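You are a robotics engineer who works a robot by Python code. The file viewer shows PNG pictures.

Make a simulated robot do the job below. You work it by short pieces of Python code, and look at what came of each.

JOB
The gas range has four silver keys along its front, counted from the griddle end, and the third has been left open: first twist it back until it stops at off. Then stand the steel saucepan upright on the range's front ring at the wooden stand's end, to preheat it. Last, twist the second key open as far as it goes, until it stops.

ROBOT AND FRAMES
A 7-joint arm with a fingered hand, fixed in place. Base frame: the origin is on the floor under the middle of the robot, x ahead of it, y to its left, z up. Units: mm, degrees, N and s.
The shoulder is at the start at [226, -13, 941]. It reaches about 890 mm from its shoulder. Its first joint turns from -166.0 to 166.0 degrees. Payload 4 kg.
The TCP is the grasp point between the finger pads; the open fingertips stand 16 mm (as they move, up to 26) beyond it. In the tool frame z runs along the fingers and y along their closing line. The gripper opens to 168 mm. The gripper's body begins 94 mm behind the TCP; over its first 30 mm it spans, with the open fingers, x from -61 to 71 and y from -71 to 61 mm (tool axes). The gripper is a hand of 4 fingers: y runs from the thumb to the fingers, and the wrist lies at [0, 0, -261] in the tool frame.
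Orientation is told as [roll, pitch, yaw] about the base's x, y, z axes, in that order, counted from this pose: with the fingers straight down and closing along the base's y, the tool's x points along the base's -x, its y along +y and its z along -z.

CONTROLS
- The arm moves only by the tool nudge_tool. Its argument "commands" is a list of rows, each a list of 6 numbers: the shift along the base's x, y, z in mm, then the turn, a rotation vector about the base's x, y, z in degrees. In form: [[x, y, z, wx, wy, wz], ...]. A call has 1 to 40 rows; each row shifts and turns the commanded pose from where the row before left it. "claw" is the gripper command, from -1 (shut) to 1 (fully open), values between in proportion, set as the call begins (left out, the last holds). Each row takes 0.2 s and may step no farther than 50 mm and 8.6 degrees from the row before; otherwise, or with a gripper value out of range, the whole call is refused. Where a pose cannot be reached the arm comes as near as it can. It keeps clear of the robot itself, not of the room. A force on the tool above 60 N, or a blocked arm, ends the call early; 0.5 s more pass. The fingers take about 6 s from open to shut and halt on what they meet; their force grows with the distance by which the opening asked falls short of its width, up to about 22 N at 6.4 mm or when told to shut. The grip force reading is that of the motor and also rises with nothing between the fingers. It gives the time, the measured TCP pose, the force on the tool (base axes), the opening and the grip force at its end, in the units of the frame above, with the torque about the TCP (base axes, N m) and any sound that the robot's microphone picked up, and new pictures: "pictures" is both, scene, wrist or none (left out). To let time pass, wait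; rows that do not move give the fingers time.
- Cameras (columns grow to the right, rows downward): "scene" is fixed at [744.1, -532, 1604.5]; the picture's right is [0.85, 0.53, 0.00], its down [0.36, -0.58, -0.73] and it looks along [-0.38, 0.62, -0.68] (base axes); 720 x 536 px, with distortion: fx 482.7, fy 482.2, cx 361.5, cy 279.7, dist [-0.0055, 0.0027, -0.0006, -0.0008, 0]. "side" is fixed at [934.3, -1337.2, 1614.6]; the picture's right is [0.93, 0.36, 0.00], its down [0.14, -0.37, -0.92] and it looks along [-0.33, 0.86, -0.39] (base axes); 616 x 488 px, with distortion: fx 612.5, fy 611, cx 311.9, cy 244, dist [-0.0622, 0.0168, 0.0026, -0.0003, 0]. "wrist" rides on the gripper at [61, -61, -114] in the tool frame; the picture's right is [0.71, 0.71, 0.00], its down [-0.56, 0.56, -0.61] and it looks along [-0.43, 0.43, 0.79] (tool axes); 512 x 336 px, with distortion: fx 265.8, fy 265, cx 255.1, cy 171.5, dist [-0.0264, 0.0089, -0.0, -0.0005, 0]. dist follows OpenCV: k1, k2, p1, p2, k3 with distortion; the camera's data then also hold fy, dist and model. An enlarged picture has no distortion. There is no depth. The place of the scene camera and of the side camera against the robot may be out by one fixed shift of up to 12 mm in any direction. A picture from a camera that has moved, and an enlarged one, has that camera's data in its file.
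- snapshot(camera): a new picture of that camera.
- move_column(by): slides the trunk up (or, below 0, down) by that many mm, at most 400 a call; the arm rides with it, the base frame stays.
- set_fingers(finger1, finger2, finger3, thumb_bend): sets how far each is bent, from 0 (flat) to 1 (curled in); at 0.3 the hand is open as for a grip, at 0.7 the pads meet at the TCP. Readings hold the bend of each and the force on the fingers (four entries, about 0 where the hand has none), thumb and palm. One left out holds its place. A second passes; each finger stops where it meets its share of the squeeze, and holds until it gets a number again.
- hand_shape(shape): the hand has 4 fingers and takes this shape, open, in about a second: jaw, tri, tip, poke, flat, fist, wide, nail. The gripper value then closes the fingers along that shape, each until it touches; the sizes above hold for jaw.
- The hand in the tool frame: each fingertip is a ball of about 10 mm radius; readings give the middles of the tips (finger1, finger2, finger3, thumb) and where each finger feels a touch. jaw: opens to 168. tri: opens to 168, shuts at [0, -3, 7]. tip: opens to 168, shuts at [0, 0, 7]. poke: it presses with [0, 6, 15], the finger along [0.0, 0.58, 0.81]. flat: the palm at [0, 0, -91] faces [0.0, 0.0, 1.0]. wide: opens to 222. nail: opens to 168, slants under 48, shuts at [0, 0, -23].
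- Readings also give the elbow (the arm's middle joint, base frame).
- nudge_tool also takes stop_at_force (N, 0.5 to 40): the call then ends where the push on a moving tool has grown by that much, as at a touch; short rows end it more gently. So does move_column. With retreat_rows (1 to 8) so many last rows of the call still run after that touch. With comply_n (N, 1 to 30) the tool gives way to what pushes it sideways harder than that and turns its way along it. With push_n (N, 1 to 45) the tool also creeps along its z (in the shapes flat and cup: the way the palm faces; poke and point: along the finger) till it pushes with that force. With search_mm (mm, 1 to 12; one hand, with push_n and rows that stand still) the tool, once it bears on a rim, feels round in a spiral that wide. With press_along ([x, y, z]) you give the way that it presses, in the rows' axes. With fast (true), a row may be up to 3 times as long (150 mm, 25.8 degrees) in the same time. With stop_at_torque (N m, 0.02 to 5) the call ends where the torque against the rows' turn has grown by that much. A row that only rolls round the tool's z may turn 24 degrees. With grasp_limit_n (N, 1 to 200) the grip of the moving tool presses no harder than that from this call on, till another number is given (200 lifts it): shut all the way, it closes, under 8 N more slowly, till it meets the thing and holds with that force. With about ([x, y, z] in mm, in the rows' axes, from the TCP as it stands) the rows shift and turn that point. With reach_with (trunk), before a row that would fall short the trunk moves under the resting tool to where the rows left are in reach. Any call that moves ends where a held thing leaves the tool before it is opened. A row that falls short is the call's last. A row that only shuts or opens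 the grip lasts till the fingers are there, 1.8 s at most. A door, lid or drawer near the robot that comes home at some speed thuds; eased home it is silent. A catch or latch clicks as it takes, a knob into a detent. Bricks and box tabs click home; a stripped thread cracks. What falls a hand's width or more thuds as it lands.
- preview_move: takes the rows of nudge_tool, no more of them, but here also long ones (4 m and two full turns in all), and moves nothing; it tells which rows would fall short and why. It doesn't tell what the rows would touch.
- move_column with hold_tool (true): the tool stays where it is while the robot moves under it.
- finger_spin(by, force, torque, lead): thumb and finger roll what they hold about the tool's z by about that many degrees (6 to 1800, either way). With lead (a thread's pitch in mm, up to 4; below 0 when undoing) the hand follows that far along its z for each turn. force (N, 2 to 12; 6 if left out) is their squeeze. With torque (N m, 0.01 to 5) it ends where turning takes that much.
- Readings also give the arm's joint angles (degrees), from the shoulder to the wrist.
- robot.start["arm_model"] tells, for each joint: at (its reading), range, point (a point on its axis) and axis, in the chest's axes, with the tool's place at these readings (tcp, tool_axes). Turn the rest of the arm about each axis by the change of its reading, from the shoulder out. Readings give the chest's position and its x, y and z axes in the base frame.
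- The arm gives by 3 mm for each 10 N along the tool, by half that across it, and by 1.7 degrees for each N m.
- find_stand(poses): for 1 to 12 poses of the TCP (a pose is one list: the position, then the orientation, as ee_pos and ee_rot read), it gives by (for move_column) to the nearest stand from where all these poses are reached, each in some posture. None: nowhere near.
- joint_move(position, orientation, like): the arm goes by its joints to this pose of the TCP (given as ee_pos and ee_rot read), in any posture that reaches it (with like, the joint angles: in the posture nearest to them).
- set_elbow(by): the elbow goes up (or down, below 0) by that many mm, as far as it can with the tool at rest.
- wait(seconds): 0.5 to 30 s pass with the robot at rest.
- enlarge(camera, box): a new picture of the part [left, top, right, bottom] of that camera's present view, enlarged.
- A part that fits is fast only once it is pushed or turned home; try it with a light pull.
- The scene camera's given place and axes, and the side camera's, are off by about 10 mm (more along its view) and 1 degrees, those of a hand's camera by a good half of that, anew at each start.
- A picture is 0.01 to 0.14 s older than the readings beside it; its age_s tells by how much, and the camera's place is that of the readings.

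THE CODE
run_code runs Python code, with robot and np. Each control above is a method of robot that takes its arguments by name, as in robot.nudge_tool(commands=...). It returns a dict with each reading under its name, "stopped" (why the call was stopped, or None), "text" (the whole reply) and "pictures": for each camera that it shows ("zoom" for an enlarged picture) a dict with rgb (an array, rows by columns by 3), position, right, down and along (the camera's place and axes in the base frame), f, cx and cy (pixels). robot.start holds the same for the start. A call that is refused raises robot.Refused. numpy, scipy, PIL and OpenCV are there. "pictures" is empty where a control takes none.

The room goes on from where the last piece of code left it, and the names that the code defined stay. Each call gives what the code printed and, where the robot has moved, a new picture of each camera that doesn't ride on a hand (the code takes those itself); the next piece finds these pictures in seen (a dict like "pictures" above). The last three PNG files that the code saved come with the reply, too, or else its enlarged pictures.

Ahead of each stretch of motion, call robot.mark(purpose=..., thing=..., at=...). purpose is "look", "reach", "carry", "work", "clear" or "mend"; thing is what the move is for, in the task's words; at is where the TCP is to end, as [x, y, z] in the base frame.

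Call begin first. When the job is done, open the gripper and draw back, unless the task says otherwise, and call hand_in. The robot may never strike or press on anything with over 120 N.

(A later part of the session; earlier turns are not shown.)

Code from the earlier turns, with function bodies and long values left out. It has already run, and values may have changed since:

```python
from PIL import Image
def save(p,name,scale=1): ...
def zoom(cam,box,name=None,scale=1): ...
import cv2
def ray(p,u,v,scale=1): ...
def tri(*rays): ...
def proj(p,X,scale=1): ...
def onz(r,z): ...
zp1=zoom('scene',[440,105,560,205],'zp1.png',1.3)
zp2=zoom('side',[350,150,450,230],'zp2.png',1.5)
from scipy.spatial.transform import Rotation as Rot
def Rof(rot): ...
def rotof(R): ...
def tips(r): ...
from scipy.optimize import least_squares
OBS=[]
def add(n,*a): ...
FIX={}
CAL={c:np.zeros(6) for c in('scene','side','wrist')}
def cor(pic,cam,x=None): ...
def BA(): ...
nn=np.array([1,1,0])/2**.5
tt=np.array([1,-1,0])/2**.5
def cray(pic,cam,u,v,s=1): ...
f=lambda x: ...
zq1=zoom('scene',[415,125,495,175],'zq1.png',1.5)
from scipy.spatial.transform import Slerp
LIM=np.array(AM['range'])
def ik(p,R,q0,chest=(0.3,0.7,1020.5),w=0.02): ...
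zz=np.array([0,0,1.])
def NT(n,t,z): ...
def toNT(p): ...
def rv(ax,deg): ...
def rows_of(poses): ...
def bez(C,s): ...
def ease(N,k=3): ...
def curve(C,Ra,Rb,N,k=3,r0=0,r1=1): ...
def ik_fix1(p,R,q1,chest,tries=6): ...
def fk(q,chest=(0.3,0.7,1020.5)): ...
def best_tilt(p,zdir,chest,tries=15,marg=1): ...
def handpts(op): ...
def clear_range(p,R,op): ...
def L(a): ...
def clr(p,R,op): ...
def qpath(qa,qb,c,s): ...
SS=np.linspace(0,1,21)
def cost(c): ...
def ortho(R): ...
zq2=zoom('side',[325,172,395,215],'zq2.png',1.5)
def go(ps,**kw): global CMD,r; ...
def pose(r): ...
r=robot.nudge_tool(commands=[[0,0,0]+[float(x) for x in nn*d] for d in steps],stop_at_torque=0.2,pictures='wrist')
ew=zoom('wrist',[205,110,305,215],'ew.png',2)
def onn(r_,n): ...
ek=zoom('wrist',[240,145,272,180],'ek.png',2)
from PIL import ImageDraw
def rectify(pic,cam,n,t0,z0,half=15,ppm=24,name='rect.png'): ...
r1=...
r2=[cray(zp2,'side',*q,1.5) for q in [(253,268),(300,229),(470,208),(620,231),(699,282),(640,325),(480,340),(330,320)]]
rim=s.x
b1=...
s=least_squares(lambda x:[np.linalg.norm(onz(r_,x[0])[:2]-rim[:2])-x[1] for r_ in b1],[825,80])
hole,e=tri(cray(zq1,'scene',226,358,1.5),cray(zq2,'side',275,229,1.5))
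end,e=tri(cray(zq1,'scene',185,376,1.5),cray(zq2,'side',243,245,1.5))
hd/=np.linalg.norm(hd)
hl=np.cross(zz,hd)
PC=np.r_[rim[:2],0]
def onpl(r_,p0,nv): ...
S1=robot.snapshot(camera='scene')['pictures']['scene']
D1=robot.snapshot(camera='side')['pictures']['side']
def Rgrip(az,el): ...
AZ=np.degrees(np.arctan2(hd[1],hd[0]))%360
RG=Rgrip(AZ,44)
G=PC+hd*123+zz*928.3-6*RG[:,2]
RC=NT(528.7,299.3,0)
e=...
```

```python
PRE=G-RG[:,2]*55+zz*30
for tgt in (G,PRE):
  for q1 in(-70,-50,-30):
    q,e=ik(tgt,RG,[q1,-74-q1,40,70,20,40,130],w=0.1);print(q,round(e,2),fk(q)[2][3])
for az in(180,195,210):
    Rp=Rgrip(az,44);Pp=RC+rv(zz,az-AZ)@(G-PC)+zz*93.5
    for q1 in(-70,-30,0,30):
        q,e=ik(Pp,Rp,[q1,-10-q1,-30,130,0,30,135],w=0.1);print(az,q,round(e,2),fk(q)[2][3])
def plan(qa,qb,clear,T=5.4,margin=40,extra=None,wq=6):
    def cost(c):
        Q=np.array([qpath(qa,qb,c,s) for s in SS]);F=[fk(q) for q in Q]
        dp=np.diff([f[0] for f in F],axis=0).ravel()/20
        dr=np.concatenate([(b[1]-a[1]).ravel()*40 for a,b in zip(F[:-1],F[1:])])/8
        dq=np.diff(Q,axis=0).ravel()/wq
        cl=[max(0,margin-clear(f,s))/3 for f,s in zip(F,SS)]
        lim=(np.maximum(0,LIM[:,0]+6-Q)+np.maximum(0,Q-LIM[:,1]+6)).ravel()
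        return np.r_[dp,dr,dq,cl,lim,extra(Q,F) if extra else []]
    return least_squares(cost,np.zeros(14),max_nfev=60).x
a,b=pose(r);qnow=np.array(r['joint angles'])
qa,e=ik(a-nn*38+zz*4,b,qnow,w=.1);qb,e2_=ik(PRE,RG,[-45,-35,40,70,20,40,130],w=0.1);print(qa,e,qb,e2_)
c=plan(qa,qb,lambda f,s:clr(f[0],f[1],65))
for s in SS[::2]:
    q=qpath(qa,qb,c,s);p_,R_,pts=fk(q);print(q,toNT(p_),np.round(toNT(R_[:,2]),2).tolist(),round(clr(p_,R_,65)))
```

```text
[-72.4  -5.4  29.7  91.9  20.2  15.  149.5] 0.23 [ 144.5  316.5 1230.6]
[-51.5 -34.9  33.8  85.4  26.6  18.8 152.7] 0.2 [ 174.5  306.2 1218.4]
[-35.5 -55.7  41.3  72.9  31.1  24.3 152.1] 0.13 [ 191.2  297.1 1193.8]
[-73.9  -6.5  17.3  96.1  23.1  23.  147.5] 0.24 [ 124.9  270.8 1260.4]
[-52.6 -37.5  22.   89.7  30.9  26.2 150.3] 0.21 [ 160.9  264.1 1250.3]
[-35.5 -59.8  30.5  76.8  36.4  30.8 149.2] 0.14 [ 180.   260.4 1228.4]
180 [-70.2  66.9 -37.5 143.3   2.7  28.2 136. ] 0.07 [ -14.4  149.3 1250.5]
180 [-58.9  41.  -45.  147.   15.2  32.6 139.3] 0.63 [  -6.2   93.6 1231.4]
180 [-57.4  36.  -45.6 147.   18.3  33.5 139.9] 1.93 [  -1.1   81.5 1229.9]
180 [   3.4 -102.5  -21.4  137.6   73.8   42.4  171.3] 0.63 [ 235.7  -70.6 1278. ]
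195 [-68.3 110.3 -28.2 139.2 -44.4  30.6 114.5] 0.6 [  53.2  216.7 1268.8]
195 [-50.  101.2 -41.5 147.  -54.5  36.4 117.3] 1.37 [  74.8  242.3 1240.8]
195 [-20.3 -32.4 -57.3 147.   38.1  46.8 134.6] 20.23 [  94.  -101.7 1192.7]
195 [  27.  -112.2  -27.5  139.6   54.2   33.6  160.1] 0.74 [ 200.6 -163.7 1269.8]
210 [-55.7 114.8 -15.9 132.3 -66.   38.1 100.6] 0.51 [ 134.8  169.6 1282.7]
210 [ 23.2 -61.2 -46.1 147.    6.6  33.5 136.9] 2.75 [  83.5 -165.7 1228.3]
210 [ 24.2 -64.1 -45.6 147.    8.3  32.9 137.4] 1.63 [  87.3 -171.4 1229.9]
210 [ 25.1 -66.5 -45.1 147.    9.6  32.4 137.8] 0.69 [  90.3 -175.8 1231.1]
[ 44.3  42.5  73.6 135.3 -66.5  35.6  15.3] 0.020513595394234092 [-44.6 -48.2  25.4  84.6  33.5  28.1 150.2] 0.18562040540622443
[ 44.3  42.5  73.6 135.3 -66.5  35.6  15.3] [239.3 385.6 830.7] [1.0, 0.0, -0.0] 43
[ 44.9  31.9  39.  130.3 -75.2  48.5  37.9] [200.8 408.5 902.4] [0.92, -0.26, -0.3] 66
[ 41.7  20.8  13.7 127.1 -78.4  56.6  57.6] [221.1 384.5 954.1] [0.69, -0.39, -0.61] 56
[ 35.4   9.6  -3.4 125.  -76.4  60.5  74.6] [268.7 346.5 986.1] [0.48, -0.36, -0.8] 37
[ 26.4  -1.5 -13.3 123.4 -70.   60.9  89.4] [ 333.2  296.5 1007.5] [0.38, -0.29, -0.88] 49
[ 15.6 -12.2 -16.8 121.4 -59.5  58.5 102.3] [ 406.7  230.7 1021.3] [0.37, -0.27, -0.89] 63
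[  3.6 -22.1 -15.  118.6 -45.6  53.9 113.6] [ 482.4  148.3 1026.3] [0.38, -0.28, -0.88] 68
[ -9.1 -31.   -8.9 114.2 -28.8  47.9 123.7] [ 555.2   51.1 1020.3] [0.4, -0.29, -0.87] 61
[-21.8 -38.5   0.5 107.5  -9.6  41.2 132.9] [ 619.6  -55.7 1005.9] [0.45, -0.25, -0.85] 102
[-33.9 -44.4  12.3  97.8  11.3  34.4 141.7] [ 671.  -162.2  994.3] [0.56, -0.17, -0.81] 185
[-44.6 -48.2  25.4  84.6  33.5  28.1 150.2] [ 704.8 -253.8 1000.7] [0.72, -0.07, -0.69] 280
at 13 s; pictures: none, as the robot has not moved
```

```python
robot.mark(purpose='clear',thing='third key',at=L(r['ee_pos']))
r=robot.nudge_tool(commands=[[0]*6],claw=-0.7);print(r['text'])
ek=zoom('wrist',[235,140,277,185]);rectify(ek,'wrist',276.5,385,826)
a,b=pose(r)
from scipy.interpolate import splprep,splev
from scipy.ndimage import gaussian_filter1d
def resample(dense,N,k=3,sm=0,vs=None):
    Pp=np.array([d[0] for d in dense]);Rr=Rot.from_matrix([d[1] for d in dense])
    ds=np.hypot(np.linalg.norm(np.diff(Pp,axis=0),axis=1)/45,np.degrees((Rr[1:]*Rr[:-1].inv()).magnitude())/9)+1e-6
    s=np.r_[0,np.cumsum(ds)];s/=s[-1];u=np.linspace(0,1,400)
    Pu=np.array([np.interp(u,s,Pp[:,i]) for i in range(3)]).T
    if sm:
        ext=np.r_[2*Pu[0]-Pu[:0:-1],Pu,2*Pu[-1]-Pu[-2::-1]];Pu=gaussian_filter1d(ext,sm,axis=0)[399:799]
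    sl=Slerp(s,Rr)
    return [(np.array([np.interp(x,u,Pu[:,i]) for i in range(3)]),sl(min(x,1)).as_matrix()) for x in ease(N,k)]
PRE=G-RG[:,2]*60+zz*35
qb,e2_=ik(PRE,RG,[-45,-35,40,70,20,40,130],w=0.1)
c=plan(qa,qb,lambda f,s:clr(f[0],f[1],65),margin=45,extra=lambda Q,F:[max(0,1018-f[0][2])/2 for f in F[12:19]]+[max(0,215-f[0]@nn)/3 for f in F[:6]])
dense=[(a,b)]+[(fk(qpath(qa,qb,c,s))[0],ortho(fk(qpath(qa,qb,c,s))[1])) for s in np.linspace(0,1,60)[:-1]]+[(PRE,RG)]
ps=resample(dense,32,sm=6)
for i,(p_,R_) in enumerate(ps): print(i,toNT(p_),clear_range(p_,R_,min(65,25+5.6*i)))
rows=np.array(rows_of(ps));print(np.linalg.norm(rows[:,:3],axis=1).max(),np.linalg.norm(rows[:,3:],axis=1).max())
print(robot.preview_move(commands=rows_of(ps+[(G,RG),(G+zz*130,RG)]))['text'])
```

```text
clock: 14.6
ee_pos: [468.7, -76.7, 826.5]
ee_rot: [-89.7, 38.1, 135.1]
force: [-0.3, -0.2, 0.3]
mean force: [0.06, -0.09, 0.7]
wrist_torque: [0.0, -0.01, 0.01]
opening: 27.6
grip_force: 0.1
shape: jaw
bend: [0.64, 0.64, 0.64, 0.63]
finger forces: [0.1, 0.0, 0.0, 0.0, 0.1, 0.1]
fingertips: [[21.4, 0.1, 6.0], [-0.6, 21.0, 6.8], [-22.6, 0.4, 5.8], [0.6, -22.8, 5.8]]
joint angles: [39.0, 42.3, 76.1, 135.5, -68.8, 30.1, 14.5]
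elbow: [231.2, -365.3, 1048.8]
joints allow a turn about the tool's z of: [150.0, -190.0]
trunk travel left (down, up): [-505.0, 85.0]
chest position: [0.3, 0.5, 1020.4]
chest axes: [[1.0, -0.0001, 0.0], [0.0001, 1.0, 0.0001], [0.0, -0.0001, 1.0]]
0 [277.2 385.7 826.5] (5, 2)
1 [267.4 385.8 827.8] (15, 2)
2 [246.4 387.  832.5] (35, 10)
3 [228.3 392.3 847.1] (51, 24)
4 [219.2 395.8 866.9] (56, 38)
5 [214.7 394.5 885.8] (56, 47)
6 [213.6 389.8 903. ] (52, 55)
7 [215.1 382.7 918.5] (48, 62)
8 [218.6 374.1 932.4] (46, 69)
9 [224.4 364.4 945.4] (45, 77)
10 [232.8 353.8 957.8] (44, 85)
11 [244.9 341.9 970.3] (46, 96)
12 [261.8 328.  983.1] (42, 109)
13 [284.7 310.9 996.3] (42, 127)
14 [ 313.1  290.  1009.1] (54, 151)
15 [ 344.6  265.5 1020.5] (66, 160)
16 [ 376.7  238.5 1030. ] (75, 170)
17 [ 408.   209.7 1037.4] (82, 187)
18 [ 438.2  179.6 1043. ] (87, 209)
19 [ 467.1  148.4 1046.7] (90, 235)
20 [ 494.8  116.1 1048.6] (92, 264)
21 [ 521.2   82.9 1048.9] (92, 295)
22 [ 546.4   48.8 1047.4] (90, 326)
23 [ 570.3   14.  1044.5] (90, 349)
24 [ 592.7  -21.3 1040.3] (101, 372)
25 [ 613.7  -57.  1035. ] (120, 397)
26 [ 633.2  -92.8 1029. ] (146, 423)
27 [ 651.1 -128.6 1022.9] (173, 450)
28 [ 667.3 -163.9 1017.2] (199, 478)
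29 [ 681.6 -198.3 1012.6] (229, 505)
30 [ 692.7 -228.1 1010.1] (257, 528)
31 [ 698.8 -246.2 1009.3] (275, 542)
32 [ 701.1 -253.5 1009.1] (282, 548)
43.20445889867806 8.129002426853226
every row is in reach
fingertips at the last pose, as now bent (base frame): [[364.0, 709.0, 1069.0], [350.0, 693.0, 1046.0], [326.0, 713.0, 1047.0], [339.0, 730.0, 1070.0]]
at 15 s; pictures: scene, side, rect.png
```

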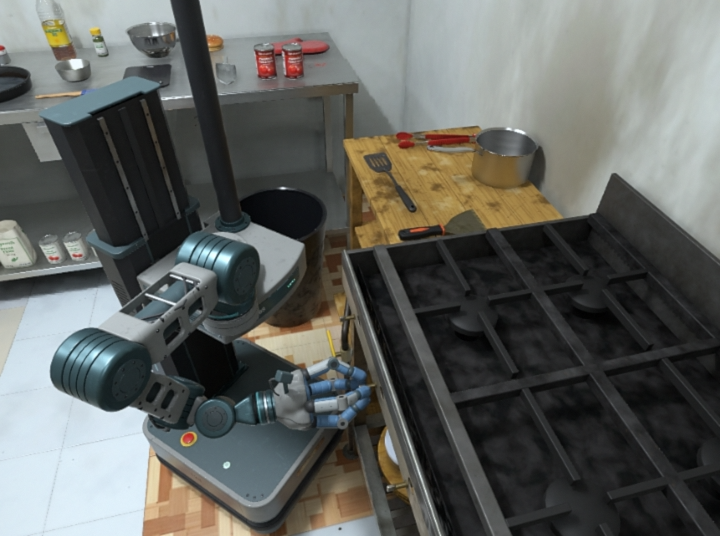

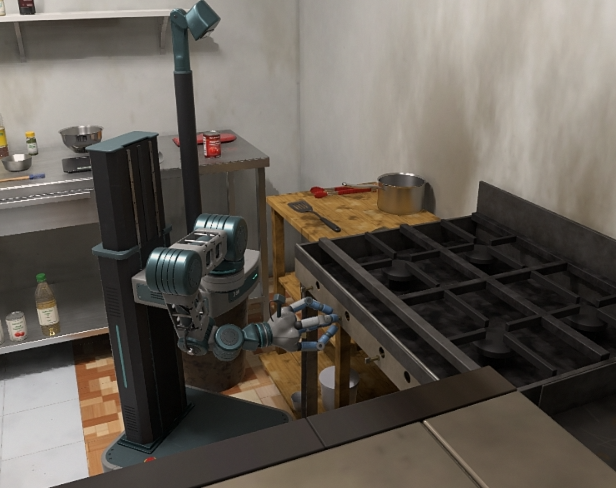

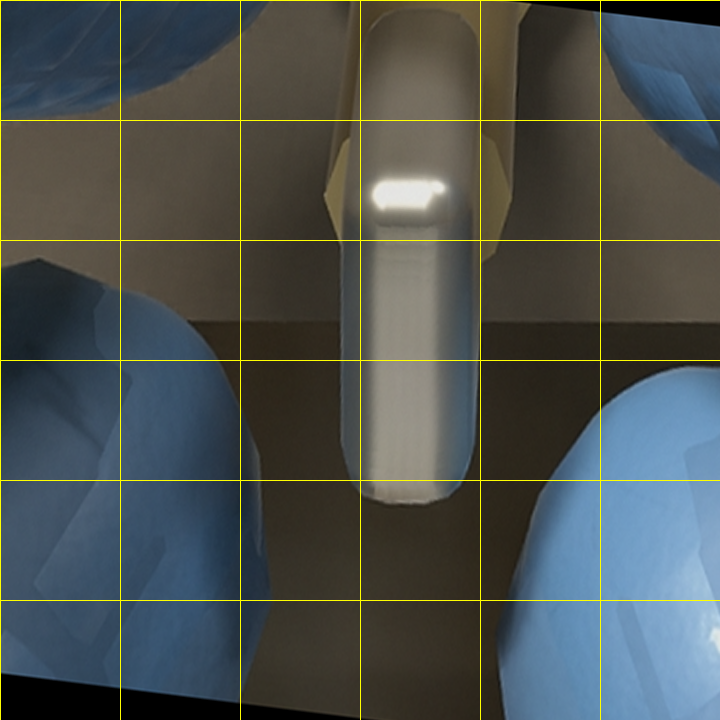

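```python
ok=True
for off in (NT(8,0,0),NT(-8,0,0),NT(0,8,0),NT(0,-8,0)):
    pp=[(p_+off*np.sin(np.pi*i/32),R_) for i,(p_,R_) in enumerate(ps)]
    t_=robot.preview_move(commands=rows_of(pp))['text'].split('\n')[0];print(t_);ok&=t_.startswith('every')
if ok:
    robot.mark(purpose='reach',thing='steel saucepan',at=L(G))
    go(ps,claw=-0.3,pictures='wrist')
    W2=r['pictures']['wrist'];save(W2,'w2.png',2)
    f1=zoom('scene',[380,70,550,200],'f1.png',1.5);f2=zoom('side',[305,125,435,225],'f2.png',1.7)
```

```text
every row is in reach
every row is in reach
every row is in reach
every row is in reach
clock: 21.3
ee_pos: [314.5, 673.9, 1009.3]
ee_rot: [-36.4, 30.3, 174.9]
force: [0.2, 0.0, 0.5]
wrist_torque: [-0.01, -0.01, 0.01]
opening: 60.2
grip_force: 0.1
shape: jaw
bend: [0.56, 0.56, 0.56, 0.56]
finger forces: [0.1, 0.1, 0.0, 0.0, 0.0, 0.0]
fingertips: [[38.8, -0.3, 6.0], [0.4, 38.1, 7.2], [-37.7, 0.0, 6.2], [-0.2, -38.0, 6.4]]
joint angles: [-80.5, 3.0, 15.7, 96.5, 20.9, 23.6, 146.3]
elbow: [111.3, 265.1, 1262.6]
joints allow a turn about the tool's z of: [30.0, -320.0]
trunk travel left (down, up): [-505.0, 85.0]
chest position: [0.3, 0.9, 1020.2]
chest axes: [[1.0, 0.0, 0.0001], [0.0, 1.0, -0.0002], [-0.0001, 0.0002, 1.0]]
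NT [ 698.9 -254.1 1009.3]
at 21 s; pictures: scene, side, w2.png, f1.png, f2.png
```

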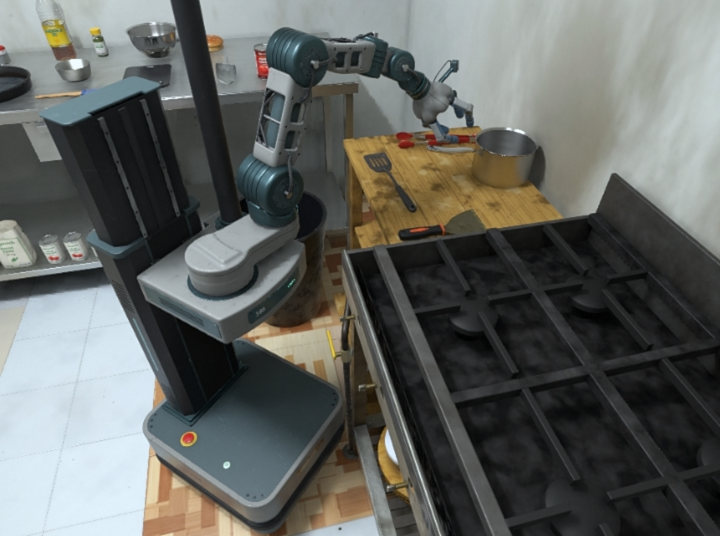

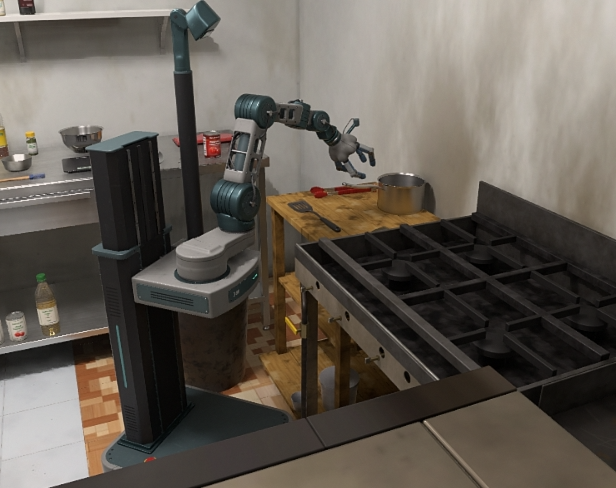

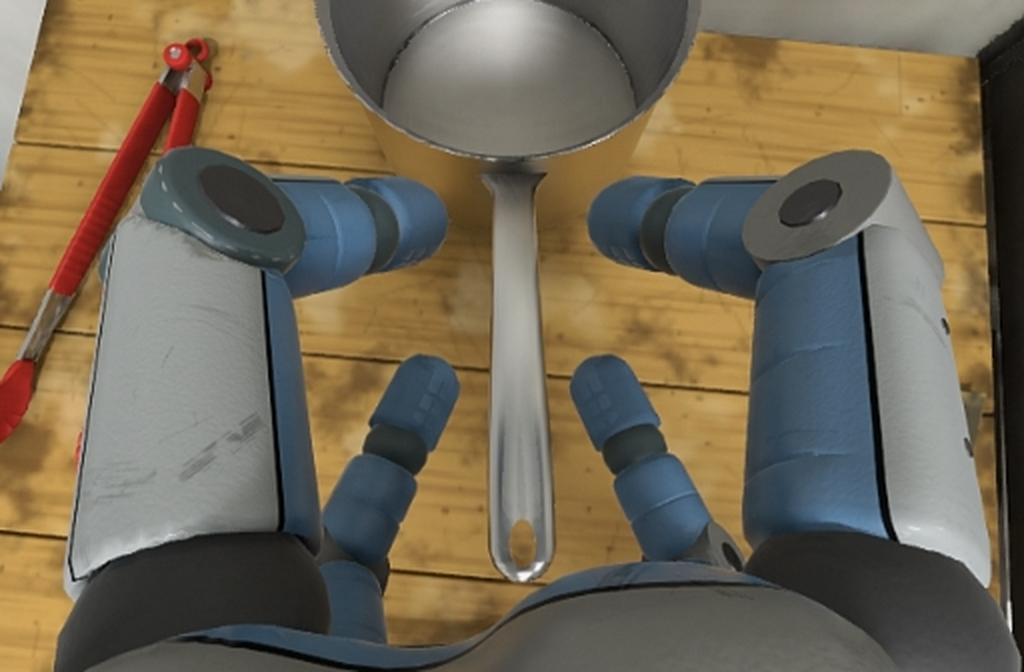

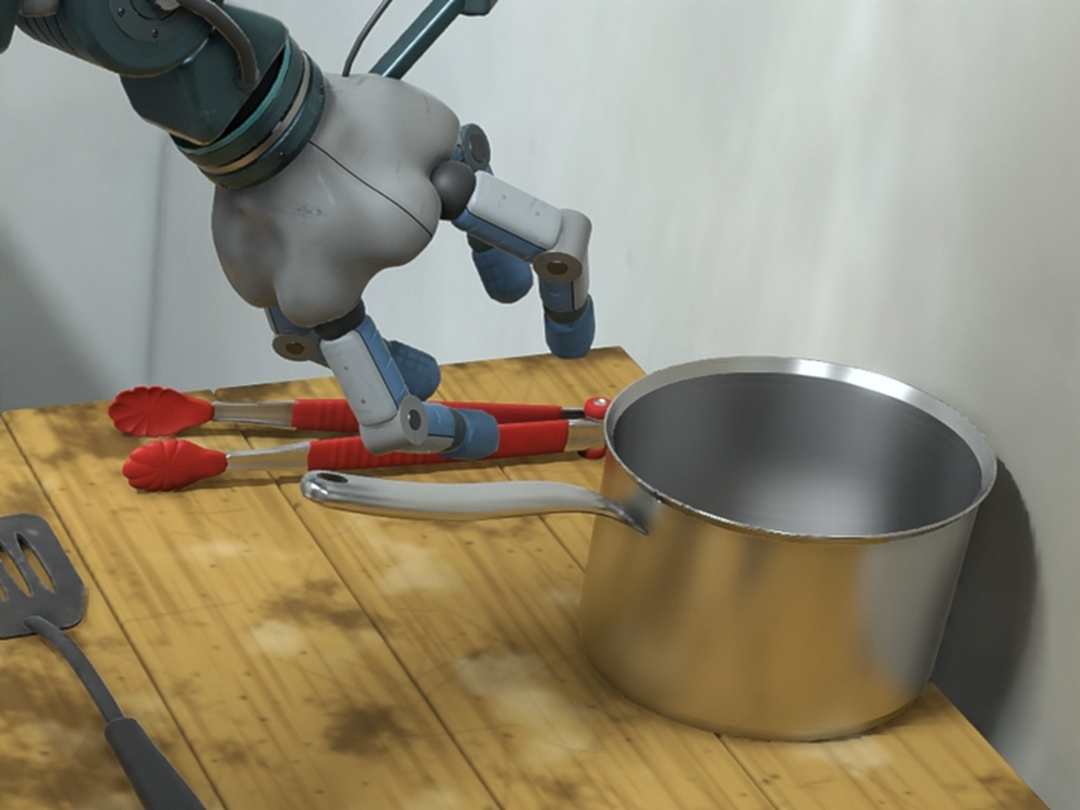

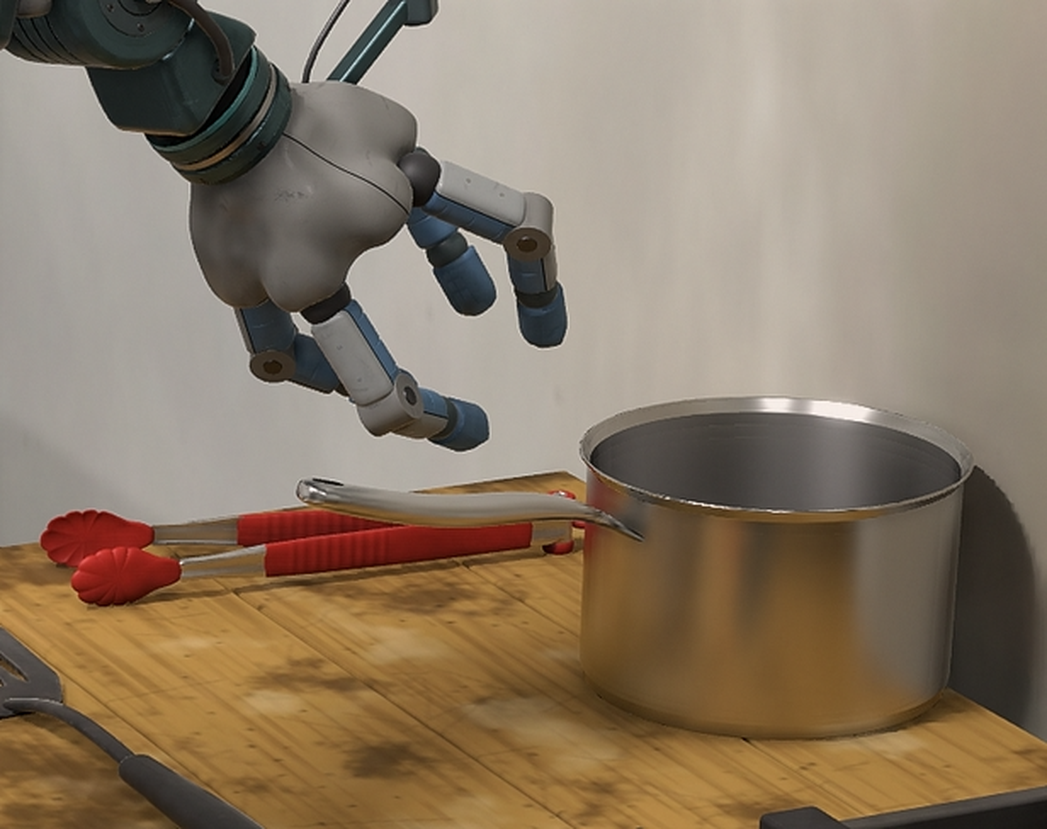

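```python
T=tips(r)
for i,(a,b,c_) in enumerate([((569,336),(543,323),(625,218)),((478,436),(466,426),(600,385)),((416,375),None,(430,385)),((510,279),(473,293),(410,218))]):
    FIX['tipc%d'%i]=T[i]; add('tipc%d'%i,('scene',f1,a,1.5),('wrist',W2,c_,2))
    if b: add('tipc%d'%i,('side',f2,b,1.7))
add('hole',('wrist',W2,(523,545),2),('scene',zq1,(226,358),1.5),('side',zq2,(275,229),1.5))
add('hroot',('wrist',W2,(547,174),2));add('tong',('wrist',W2,(175,54),2))
P,s=BA()
for c_ in CAL: print(c_,np.round(CAL[c_],2).tolist())
for n in ('k3','k2','k2b','fiB','fiF','fiG','fiS','hroot','hole','tong'): print(n,P[n],toNT(P[n]),tri(*[ray(cor(o[2],o[1]),o[3],o[4],o[5]) for o in OBS if o[0]==n])[1])
for n in FIX: print(n,toNT(tri(*[ray(cor(o[2],o[1]),o[3],o[4],o[5]) for o in OBS if o[0]==n])[0]-FIX[n]))
r1=[cray(zp1,'scene',*q,1.3) for q in [(296,232),(340,177),(470,155),(600,175),(700,225),(737,280),(700,335),(560,363),(430,341),(340,300)]]
r2=[cray(zp2,'side',*q,1.5) for q in [(253,268),(300,229),(470,208),(620,231),(699,282),(640,325),(480,340),(330,320)]]
r3=[cray(W2,'wrist',*q,2) for q in [(316,10),(350,90),(420,141),(512,161),(600,141),(668,88),(701,10)]]
s=least_squares(lambda x:[np.linalg.norm(onz(r_,x[2])[:2]-x[:2])-x[3] for r_ in r1+r2+r3],[420,780,930,90]);rim=s.x;print('rim',rim,s.fun)
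b1=[cray(zp1,'scene',*q,1.3) for q in [(330,547),(420,581),(500,589),(580,579)]]+[cray(zp2,'side',*q,1.5) for q in [(330,576),(440,595),(520,595),(600,582)]]
s=least_squares(lambda x:[np.linalg.norm(onz(r_,x[0])[:2]-rim[:2])-x[1] for r_ in b1],[825,80]);print('base',s.x)
PC=np.r_[rim[:2],0];hd=P['hole']-PC;hd[2]=0;hd/=np.linalg.norm(hd);hl=np.cross(zz,hd);AZ=np.degrees(np.arctan2(hd[1],hd[0]))%360;print(AZ)
def toH(p): p=np.array(p)-PC;return np.stack([p@hd,p@hl,p@zz],-1)
for (u1,u2,v,z_) in [(494,534,215,924),(493,540,270,929),(490,545,350,933),(488,553,480,947)]:
    print(toH(onz(cray(W2,'wrist',u1,v,2),z_)),toH(onz(cray(W2,'wrist',u2,v,2),z_)))
print('end',toH(onz(cray(W2,'wrist',523,583,2),956)))
for cam,pic,cols in [('scene',zq1,[(200,344,411),(300,360,437),(600,368,447),(700,367,436),(780,385,435)]),('side',zq2,[(260,223,272),(330,236,286),(560,246,300),(640,247,293),(700,266,297)])]:
    print(cam,[L(toH(onpl(cray(pic,cam,u,(v1+v2)/2,1.5),PC,hl))[[0,2]]) for u,v1,v2 in cols])
a,b=pose(r);print('tcp',toH(a))
for uv in [(266,298),(240,306),(210,288),(192,240)]:
    X=onpl(cray(f2,'side',*uv,1.7),a,hl);t_=b.T@(X-a);print('palm',np.hypot(*t_[:2]).round(1),t_[2].round(1))
```

```text
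scene [-2.2, -0.46, 10.57, -0.03, 0.59, -0.03]
side [-10.14, 8.13, 15.86, 0.16, -0.49, -0.07]
wrist [-4.08, 1.71, -3.36, -0.01, 0.79, 0.24]
k3 [471.1 -73.2 826.1] [281.4 384.9 826.1] [0.2, 0.9, 0.5, 1.8, 0.6, 0.0]
k2 [ 608.8 -210.2  825.6] [281.9 579.1 825.6] [0.4, 1.0, 0.5, 1.3]
k2b [ 627.5 -191.5  825. ] [308.3 579.2 825. ] [0.2, 0.5, 0.6, 0.5]
fiB [607.6 184.3 919.8] [559.9 299.3 919.8] [0.6, 0.6, 0.3]
fiF [564.  139.8 919. ] [497.7 299.9 919. ] [0.5, 0.5, 0.5]
fiG [607.9 140.3 918.9] [529.1 330.6 918.9] [0.6, 0.6, 0.2]
fiS [564.4 184.6 918.2] [529.6 268.6 918.2] [1.3, 0.7, 0.6]
hroot [386.6 732.7 913. ] [ 791.4 -244.8  913. ] [0.1, 0.6, 0.5]
hole [273.4 619.4 960.3] [ 631.2 -244.7  960.3] [0.2, 0.2, 0.2]
tong [284.6 957.2 857.3] [ 878.1 -475.6  857.3] [1.1, 0.8, 0.4]
tip0 [-2.   2.   1.1]
tip1 [0.2 1.2 1.1]
tip2 [0.7 0.5 1.1]
tip3 [-0.9  1.5  0.1]
tipb0 [0.6 0.1 0.7]
tipb1 [1.4 0.8 0.7]
tipb2 [ 0.6  1.4 -0.1]
tipb3 [ 0.5 -0.8 -0.6]
tipc0 [ 1.5  0.5 -0.2]
tipc1 [-0.1  0.9 -1.1]
tipc2 [-0.8  0.4  0.8]
tipc3 [1.3 0.6 1.8]
rim [427.  809.4 936.3  90.2] [-0.7  1.2  0.9 -0.  -1.4 -0.3  0.6  1.5 -0.4 -0.3  0.3 -0.2  2.8 -0.8
 -0.7 -0.1  0.7  2.1 -1.4 -0.7 -1.3 -0.6 -0.6 -0.4 -0.2]
base [826.2  82.7]
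231.05753129455866
[109.2  -8.4 924. ] [109.5   9.6 924. ]
[136.2  -9.2 929. ] [136.6  11.2 929. ]
[171.8 -11.  933. ] [172.3  11.9 933. ]
[223.2 -12.1 947. ] [223.8  12.4 947. ]
end [258.2  -0.  956. ]
scene [[249.9, 957.2], [226.1, 948.4], [154.2, 933.9], [129.9, 931.1], [109.7, 925.6]]
side [[249.2, 955.8], [227.0, 948.6], [152.4, 933.5], [126.0, 930.1], [105.7, 923.6]]
tcp [ 176.1   -2.3 1009.3]
palm 42.9 -97.9
palm 53.2 -106.0
palm 56.5 -123.7
palm 47.1 -145.5
at 21 s; pictures: none, as the robot has not moved
```

```python
RG=Rgrip(AZ,43);G=PC+hd*125+hl*0.5+zz*930-6*RG[:,2]
robot.mark(purpose='reach',thing='steel saucepan',at=L(G))
go(curve([a,(a+G)/2+hl*1.5,G],b,RG,8,k=3))
print(toH(r['ee_pos']),toH(G),toH(tips(r)))
if max(r['finger forces'])<1 and np.linalg.norm(r['force'])<3:
    r=robot.nudge_tool(commands=[[0]*6],claw=-1)
    if r['grip_force']<20: r=robot.nudge_tool(commands=[[0]*6]*2)
    print(r['text']);print(toH(tips(r)))
W3=robot.snapshot(camera='wrist')['pictures']['wrist'];save(W3,'w3.png',2)
f1=zoom('scene',[380,70,550,200],'f1.png',1.5);f2=zoom('side',[305,125,435,225],'f2.png',1.7)
```

```text
clock: 23.2
ee_pos: [345.1, 709.6, 932.6]
ee_rot: [-36.9, 31.1, 175.6]
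force: [-0.4, -0.1, -0.2]
wrist_torque: [-0.01, 0.01, 0.02]
opening: 60.2
grip_force: 0.0
shape: jaw
bend: [0.56, 0.56, 0.56, 0.56]
finger forces: [0.1, 0.0, 0.0, 0.0, 0.0, 0.0]
fingertips: [[38.8, -0.3, 6.0], [0.4, 38.1, 7.2], [-37.7, 0.0, 6.2], [-0.2, -38.0, 6.4]]
joint angles: [-77.7, 2.8, 29.5, 92.4, 17.6, 13.3, 147.5]
elbow: [137.0, 318.0, 1232.3]
joints allow a turn about the tool's z of: [20.0, -320.0]
trunk travel left (down, up): [-505.0, 85.0]
chest position: [0.3, 0.9, 1020.2]
chest axes: [[1.0, 0.0, 0.0], [0.0, 1.0, -0.0003], [0.0, 0.0003, 1.0]]
NT [ 745.8 -257.7  932.6]
[129.1  -0.9 932.6] [129.4   0.5 934.1] [[105.7  26.2 948.7]
 [142.1  26.4 908.3]
 [142.9 -27.5 908.9]
 [106.2 -28.  947.7]]
clock: 26.9
ee_pos: [346.3, 709.1, 933.1]
ee_rot: [-37.2, 31.5, 175.4]
force: [0.1, 0.3, -0.4]
mean force: [0.32, 0.16, -0.23]
wrist_torque: [0.13, -0.26, -0.03]
opening: 26.1
grip_force: 22.2
shape: jaw
bend: [0.69, 0.69, 0.67, 0.63]
finger forces: [22.8, 16.2, 18.1, 0.0, 8.5, 0.1]
fingertips: [[13.7, 0.2, 4.9], [0.2, 13.1, 3.5], [-15.7, -0.1, 4.8], [-0.4, -16.7, 0.2]]
touch: [[7.9, 0.6, 7.1], [0.6, 8.1, 0.5], [-10.8, -2.4, 1.3], [-2.8, -10.6, 4.0]]
joint angles: [-77.9, 2.8, 29.2, 93.0, 18.0, 12.5, 147.5]
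elbow: [136.0, 315.3, 1231.6]
joints allow a turn about the tool's z of: [20.0, -320.0]
trunk travel left (down, up): [-505.0, 85.0]
chest position: [0.3, 0.9, 1020.2]
chest axes: [[1.0, 0.0, 0.0], [0.0, 1.0, -0.0003], [0.0, 0.0003, 1.0]]
[[118.6  10.1 936.8]
 [132.4   9.8 924.1]
 [132.7 -10.8 921.7]
 [120.8 -11.8 941.4]]
at 27 s; pictures: scene, side, w3.png, f1.png, f2.png
```

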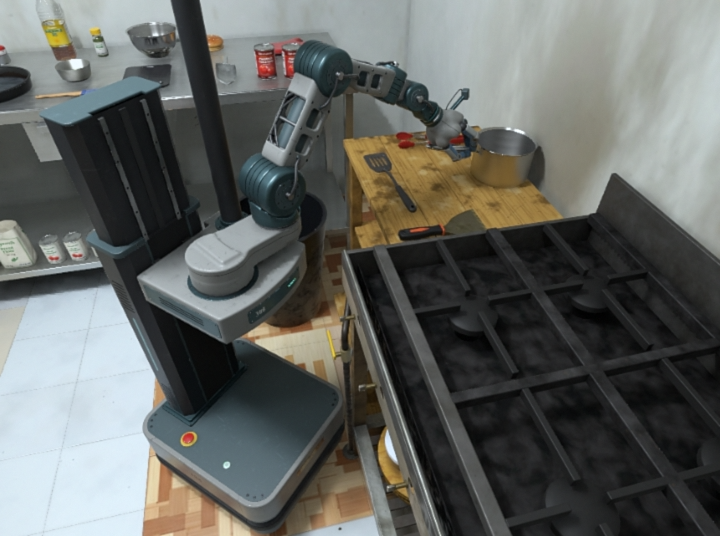

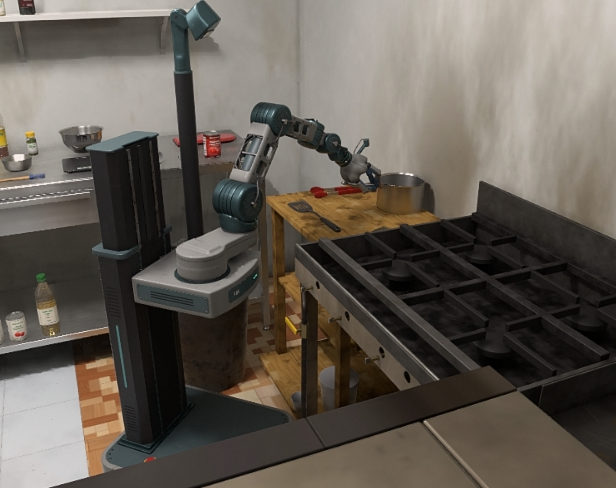

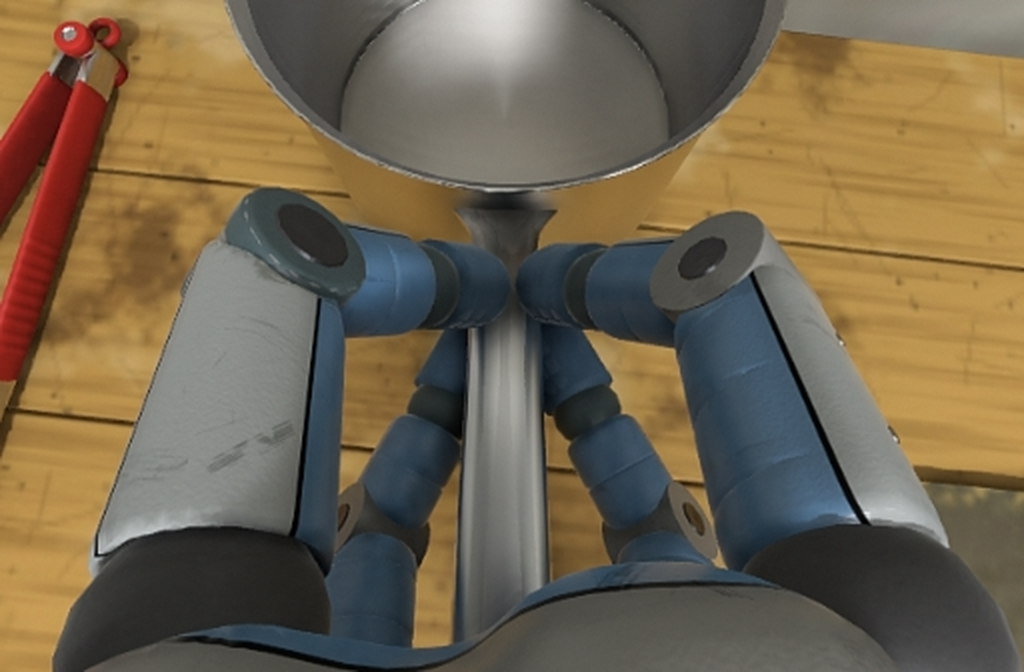

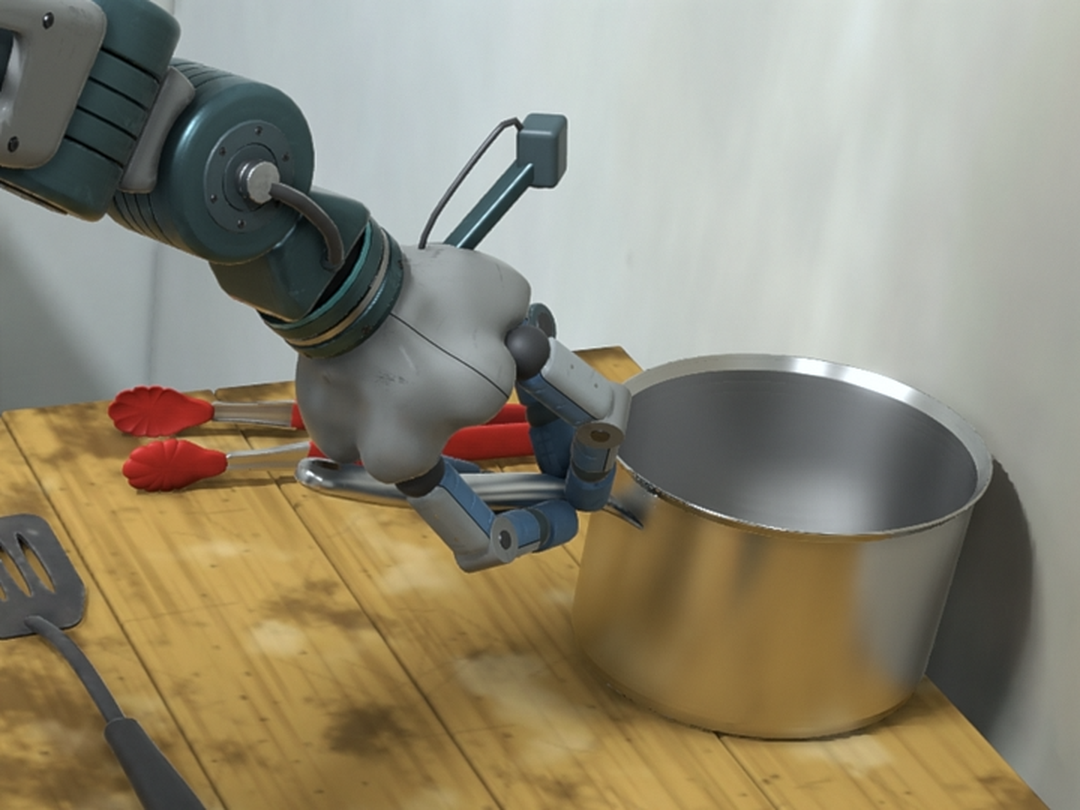

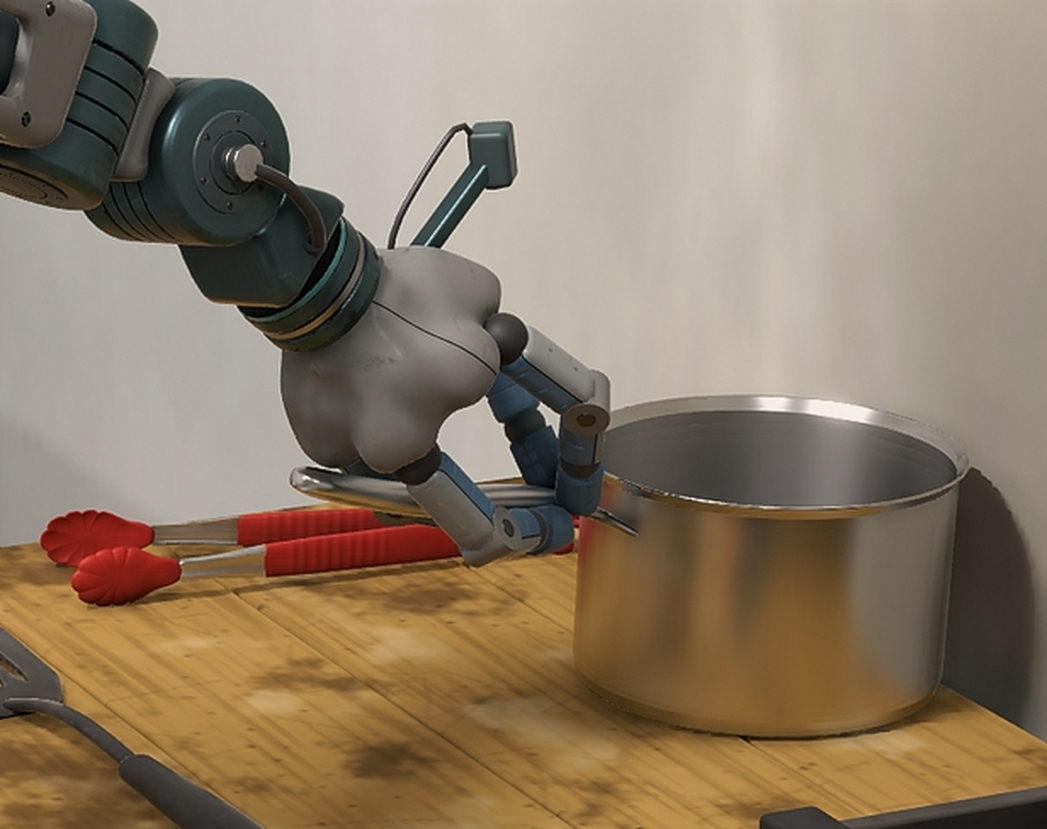

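```python
RC=np.mean([P[k] for k in('fiB','fiF','fiG','fiS')],axis=0);ZR=RC[2];RC=np.r_[RC[:2],0];print(RC,ZR)
a,b=pose(r)
robot.mark(purpose='carry',thing='steel saucepan',at=L(RC+rv(zz,185-AZ)@(G-PC)+zz*93))
go([(a+zz*h+hd*h*0.1,b) for h in (0,2,5,10,17,26,34,40)],pictures='wrist')
W4=r['pictures']['wrist'];save(W4,'w4.png',2)
f1=zoom('scene',[380,60,550,190],'f1.png',1.5);f2=zoom('side',[305,120,435,220],'f2.png',1.7)
```

```text
[586.  162.2   0. ] 918.9836377962461
clock: 29.1
ee_pos: [343.3, 706.2, 974.4]
ee_rot: [-37.0, 31.3, 175.8]
force: [-0.2, 0.2, -5.8]
wrist_torque: [-0.46, 0.33, 0.02]
opening: 26.0
grip_force: 21.9
shape: jaw
bend: [0.69, 0.69, 0.67, 0.63]
finger forces: [17.5, 16.5, 19.4, 0.0, 7.0, 6.4]
fingertips: [[13.8, -0.1, 5.1], [0.2, 13.1, 3.5], [-15.7, -0.1, 4.8], [-0.4, -16.7, 0.2]]
touch: [[7.4, 1.0, 6.8], [1.4, 7.7, 1.1], [-11.0, -2.9, 1.4], [-3.0, -11.1, 3.9]]
joint angles: [-77.8, 2.5, 25.0, 90.8, 18.6, 18.8, 145.6]
elbow: [133.5, 298.9, 1243.6]
joints allow a turn about the tool's z of: [30.0, -320.0]
trunk travel left (down, up): [-505.0, 85.0]
chest position: [-0.1, 1.1, 1020.3]
chest axes: [[1.0, 0.0, -0.0003], [0.0, 1.0, -0.0008], [0.0003, 0.0008, 1.0]]
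NT [ 742.1 -256.6  974.4]
at 29 s; pictures: scene, side, w4.png, f1.png, f2.png
```

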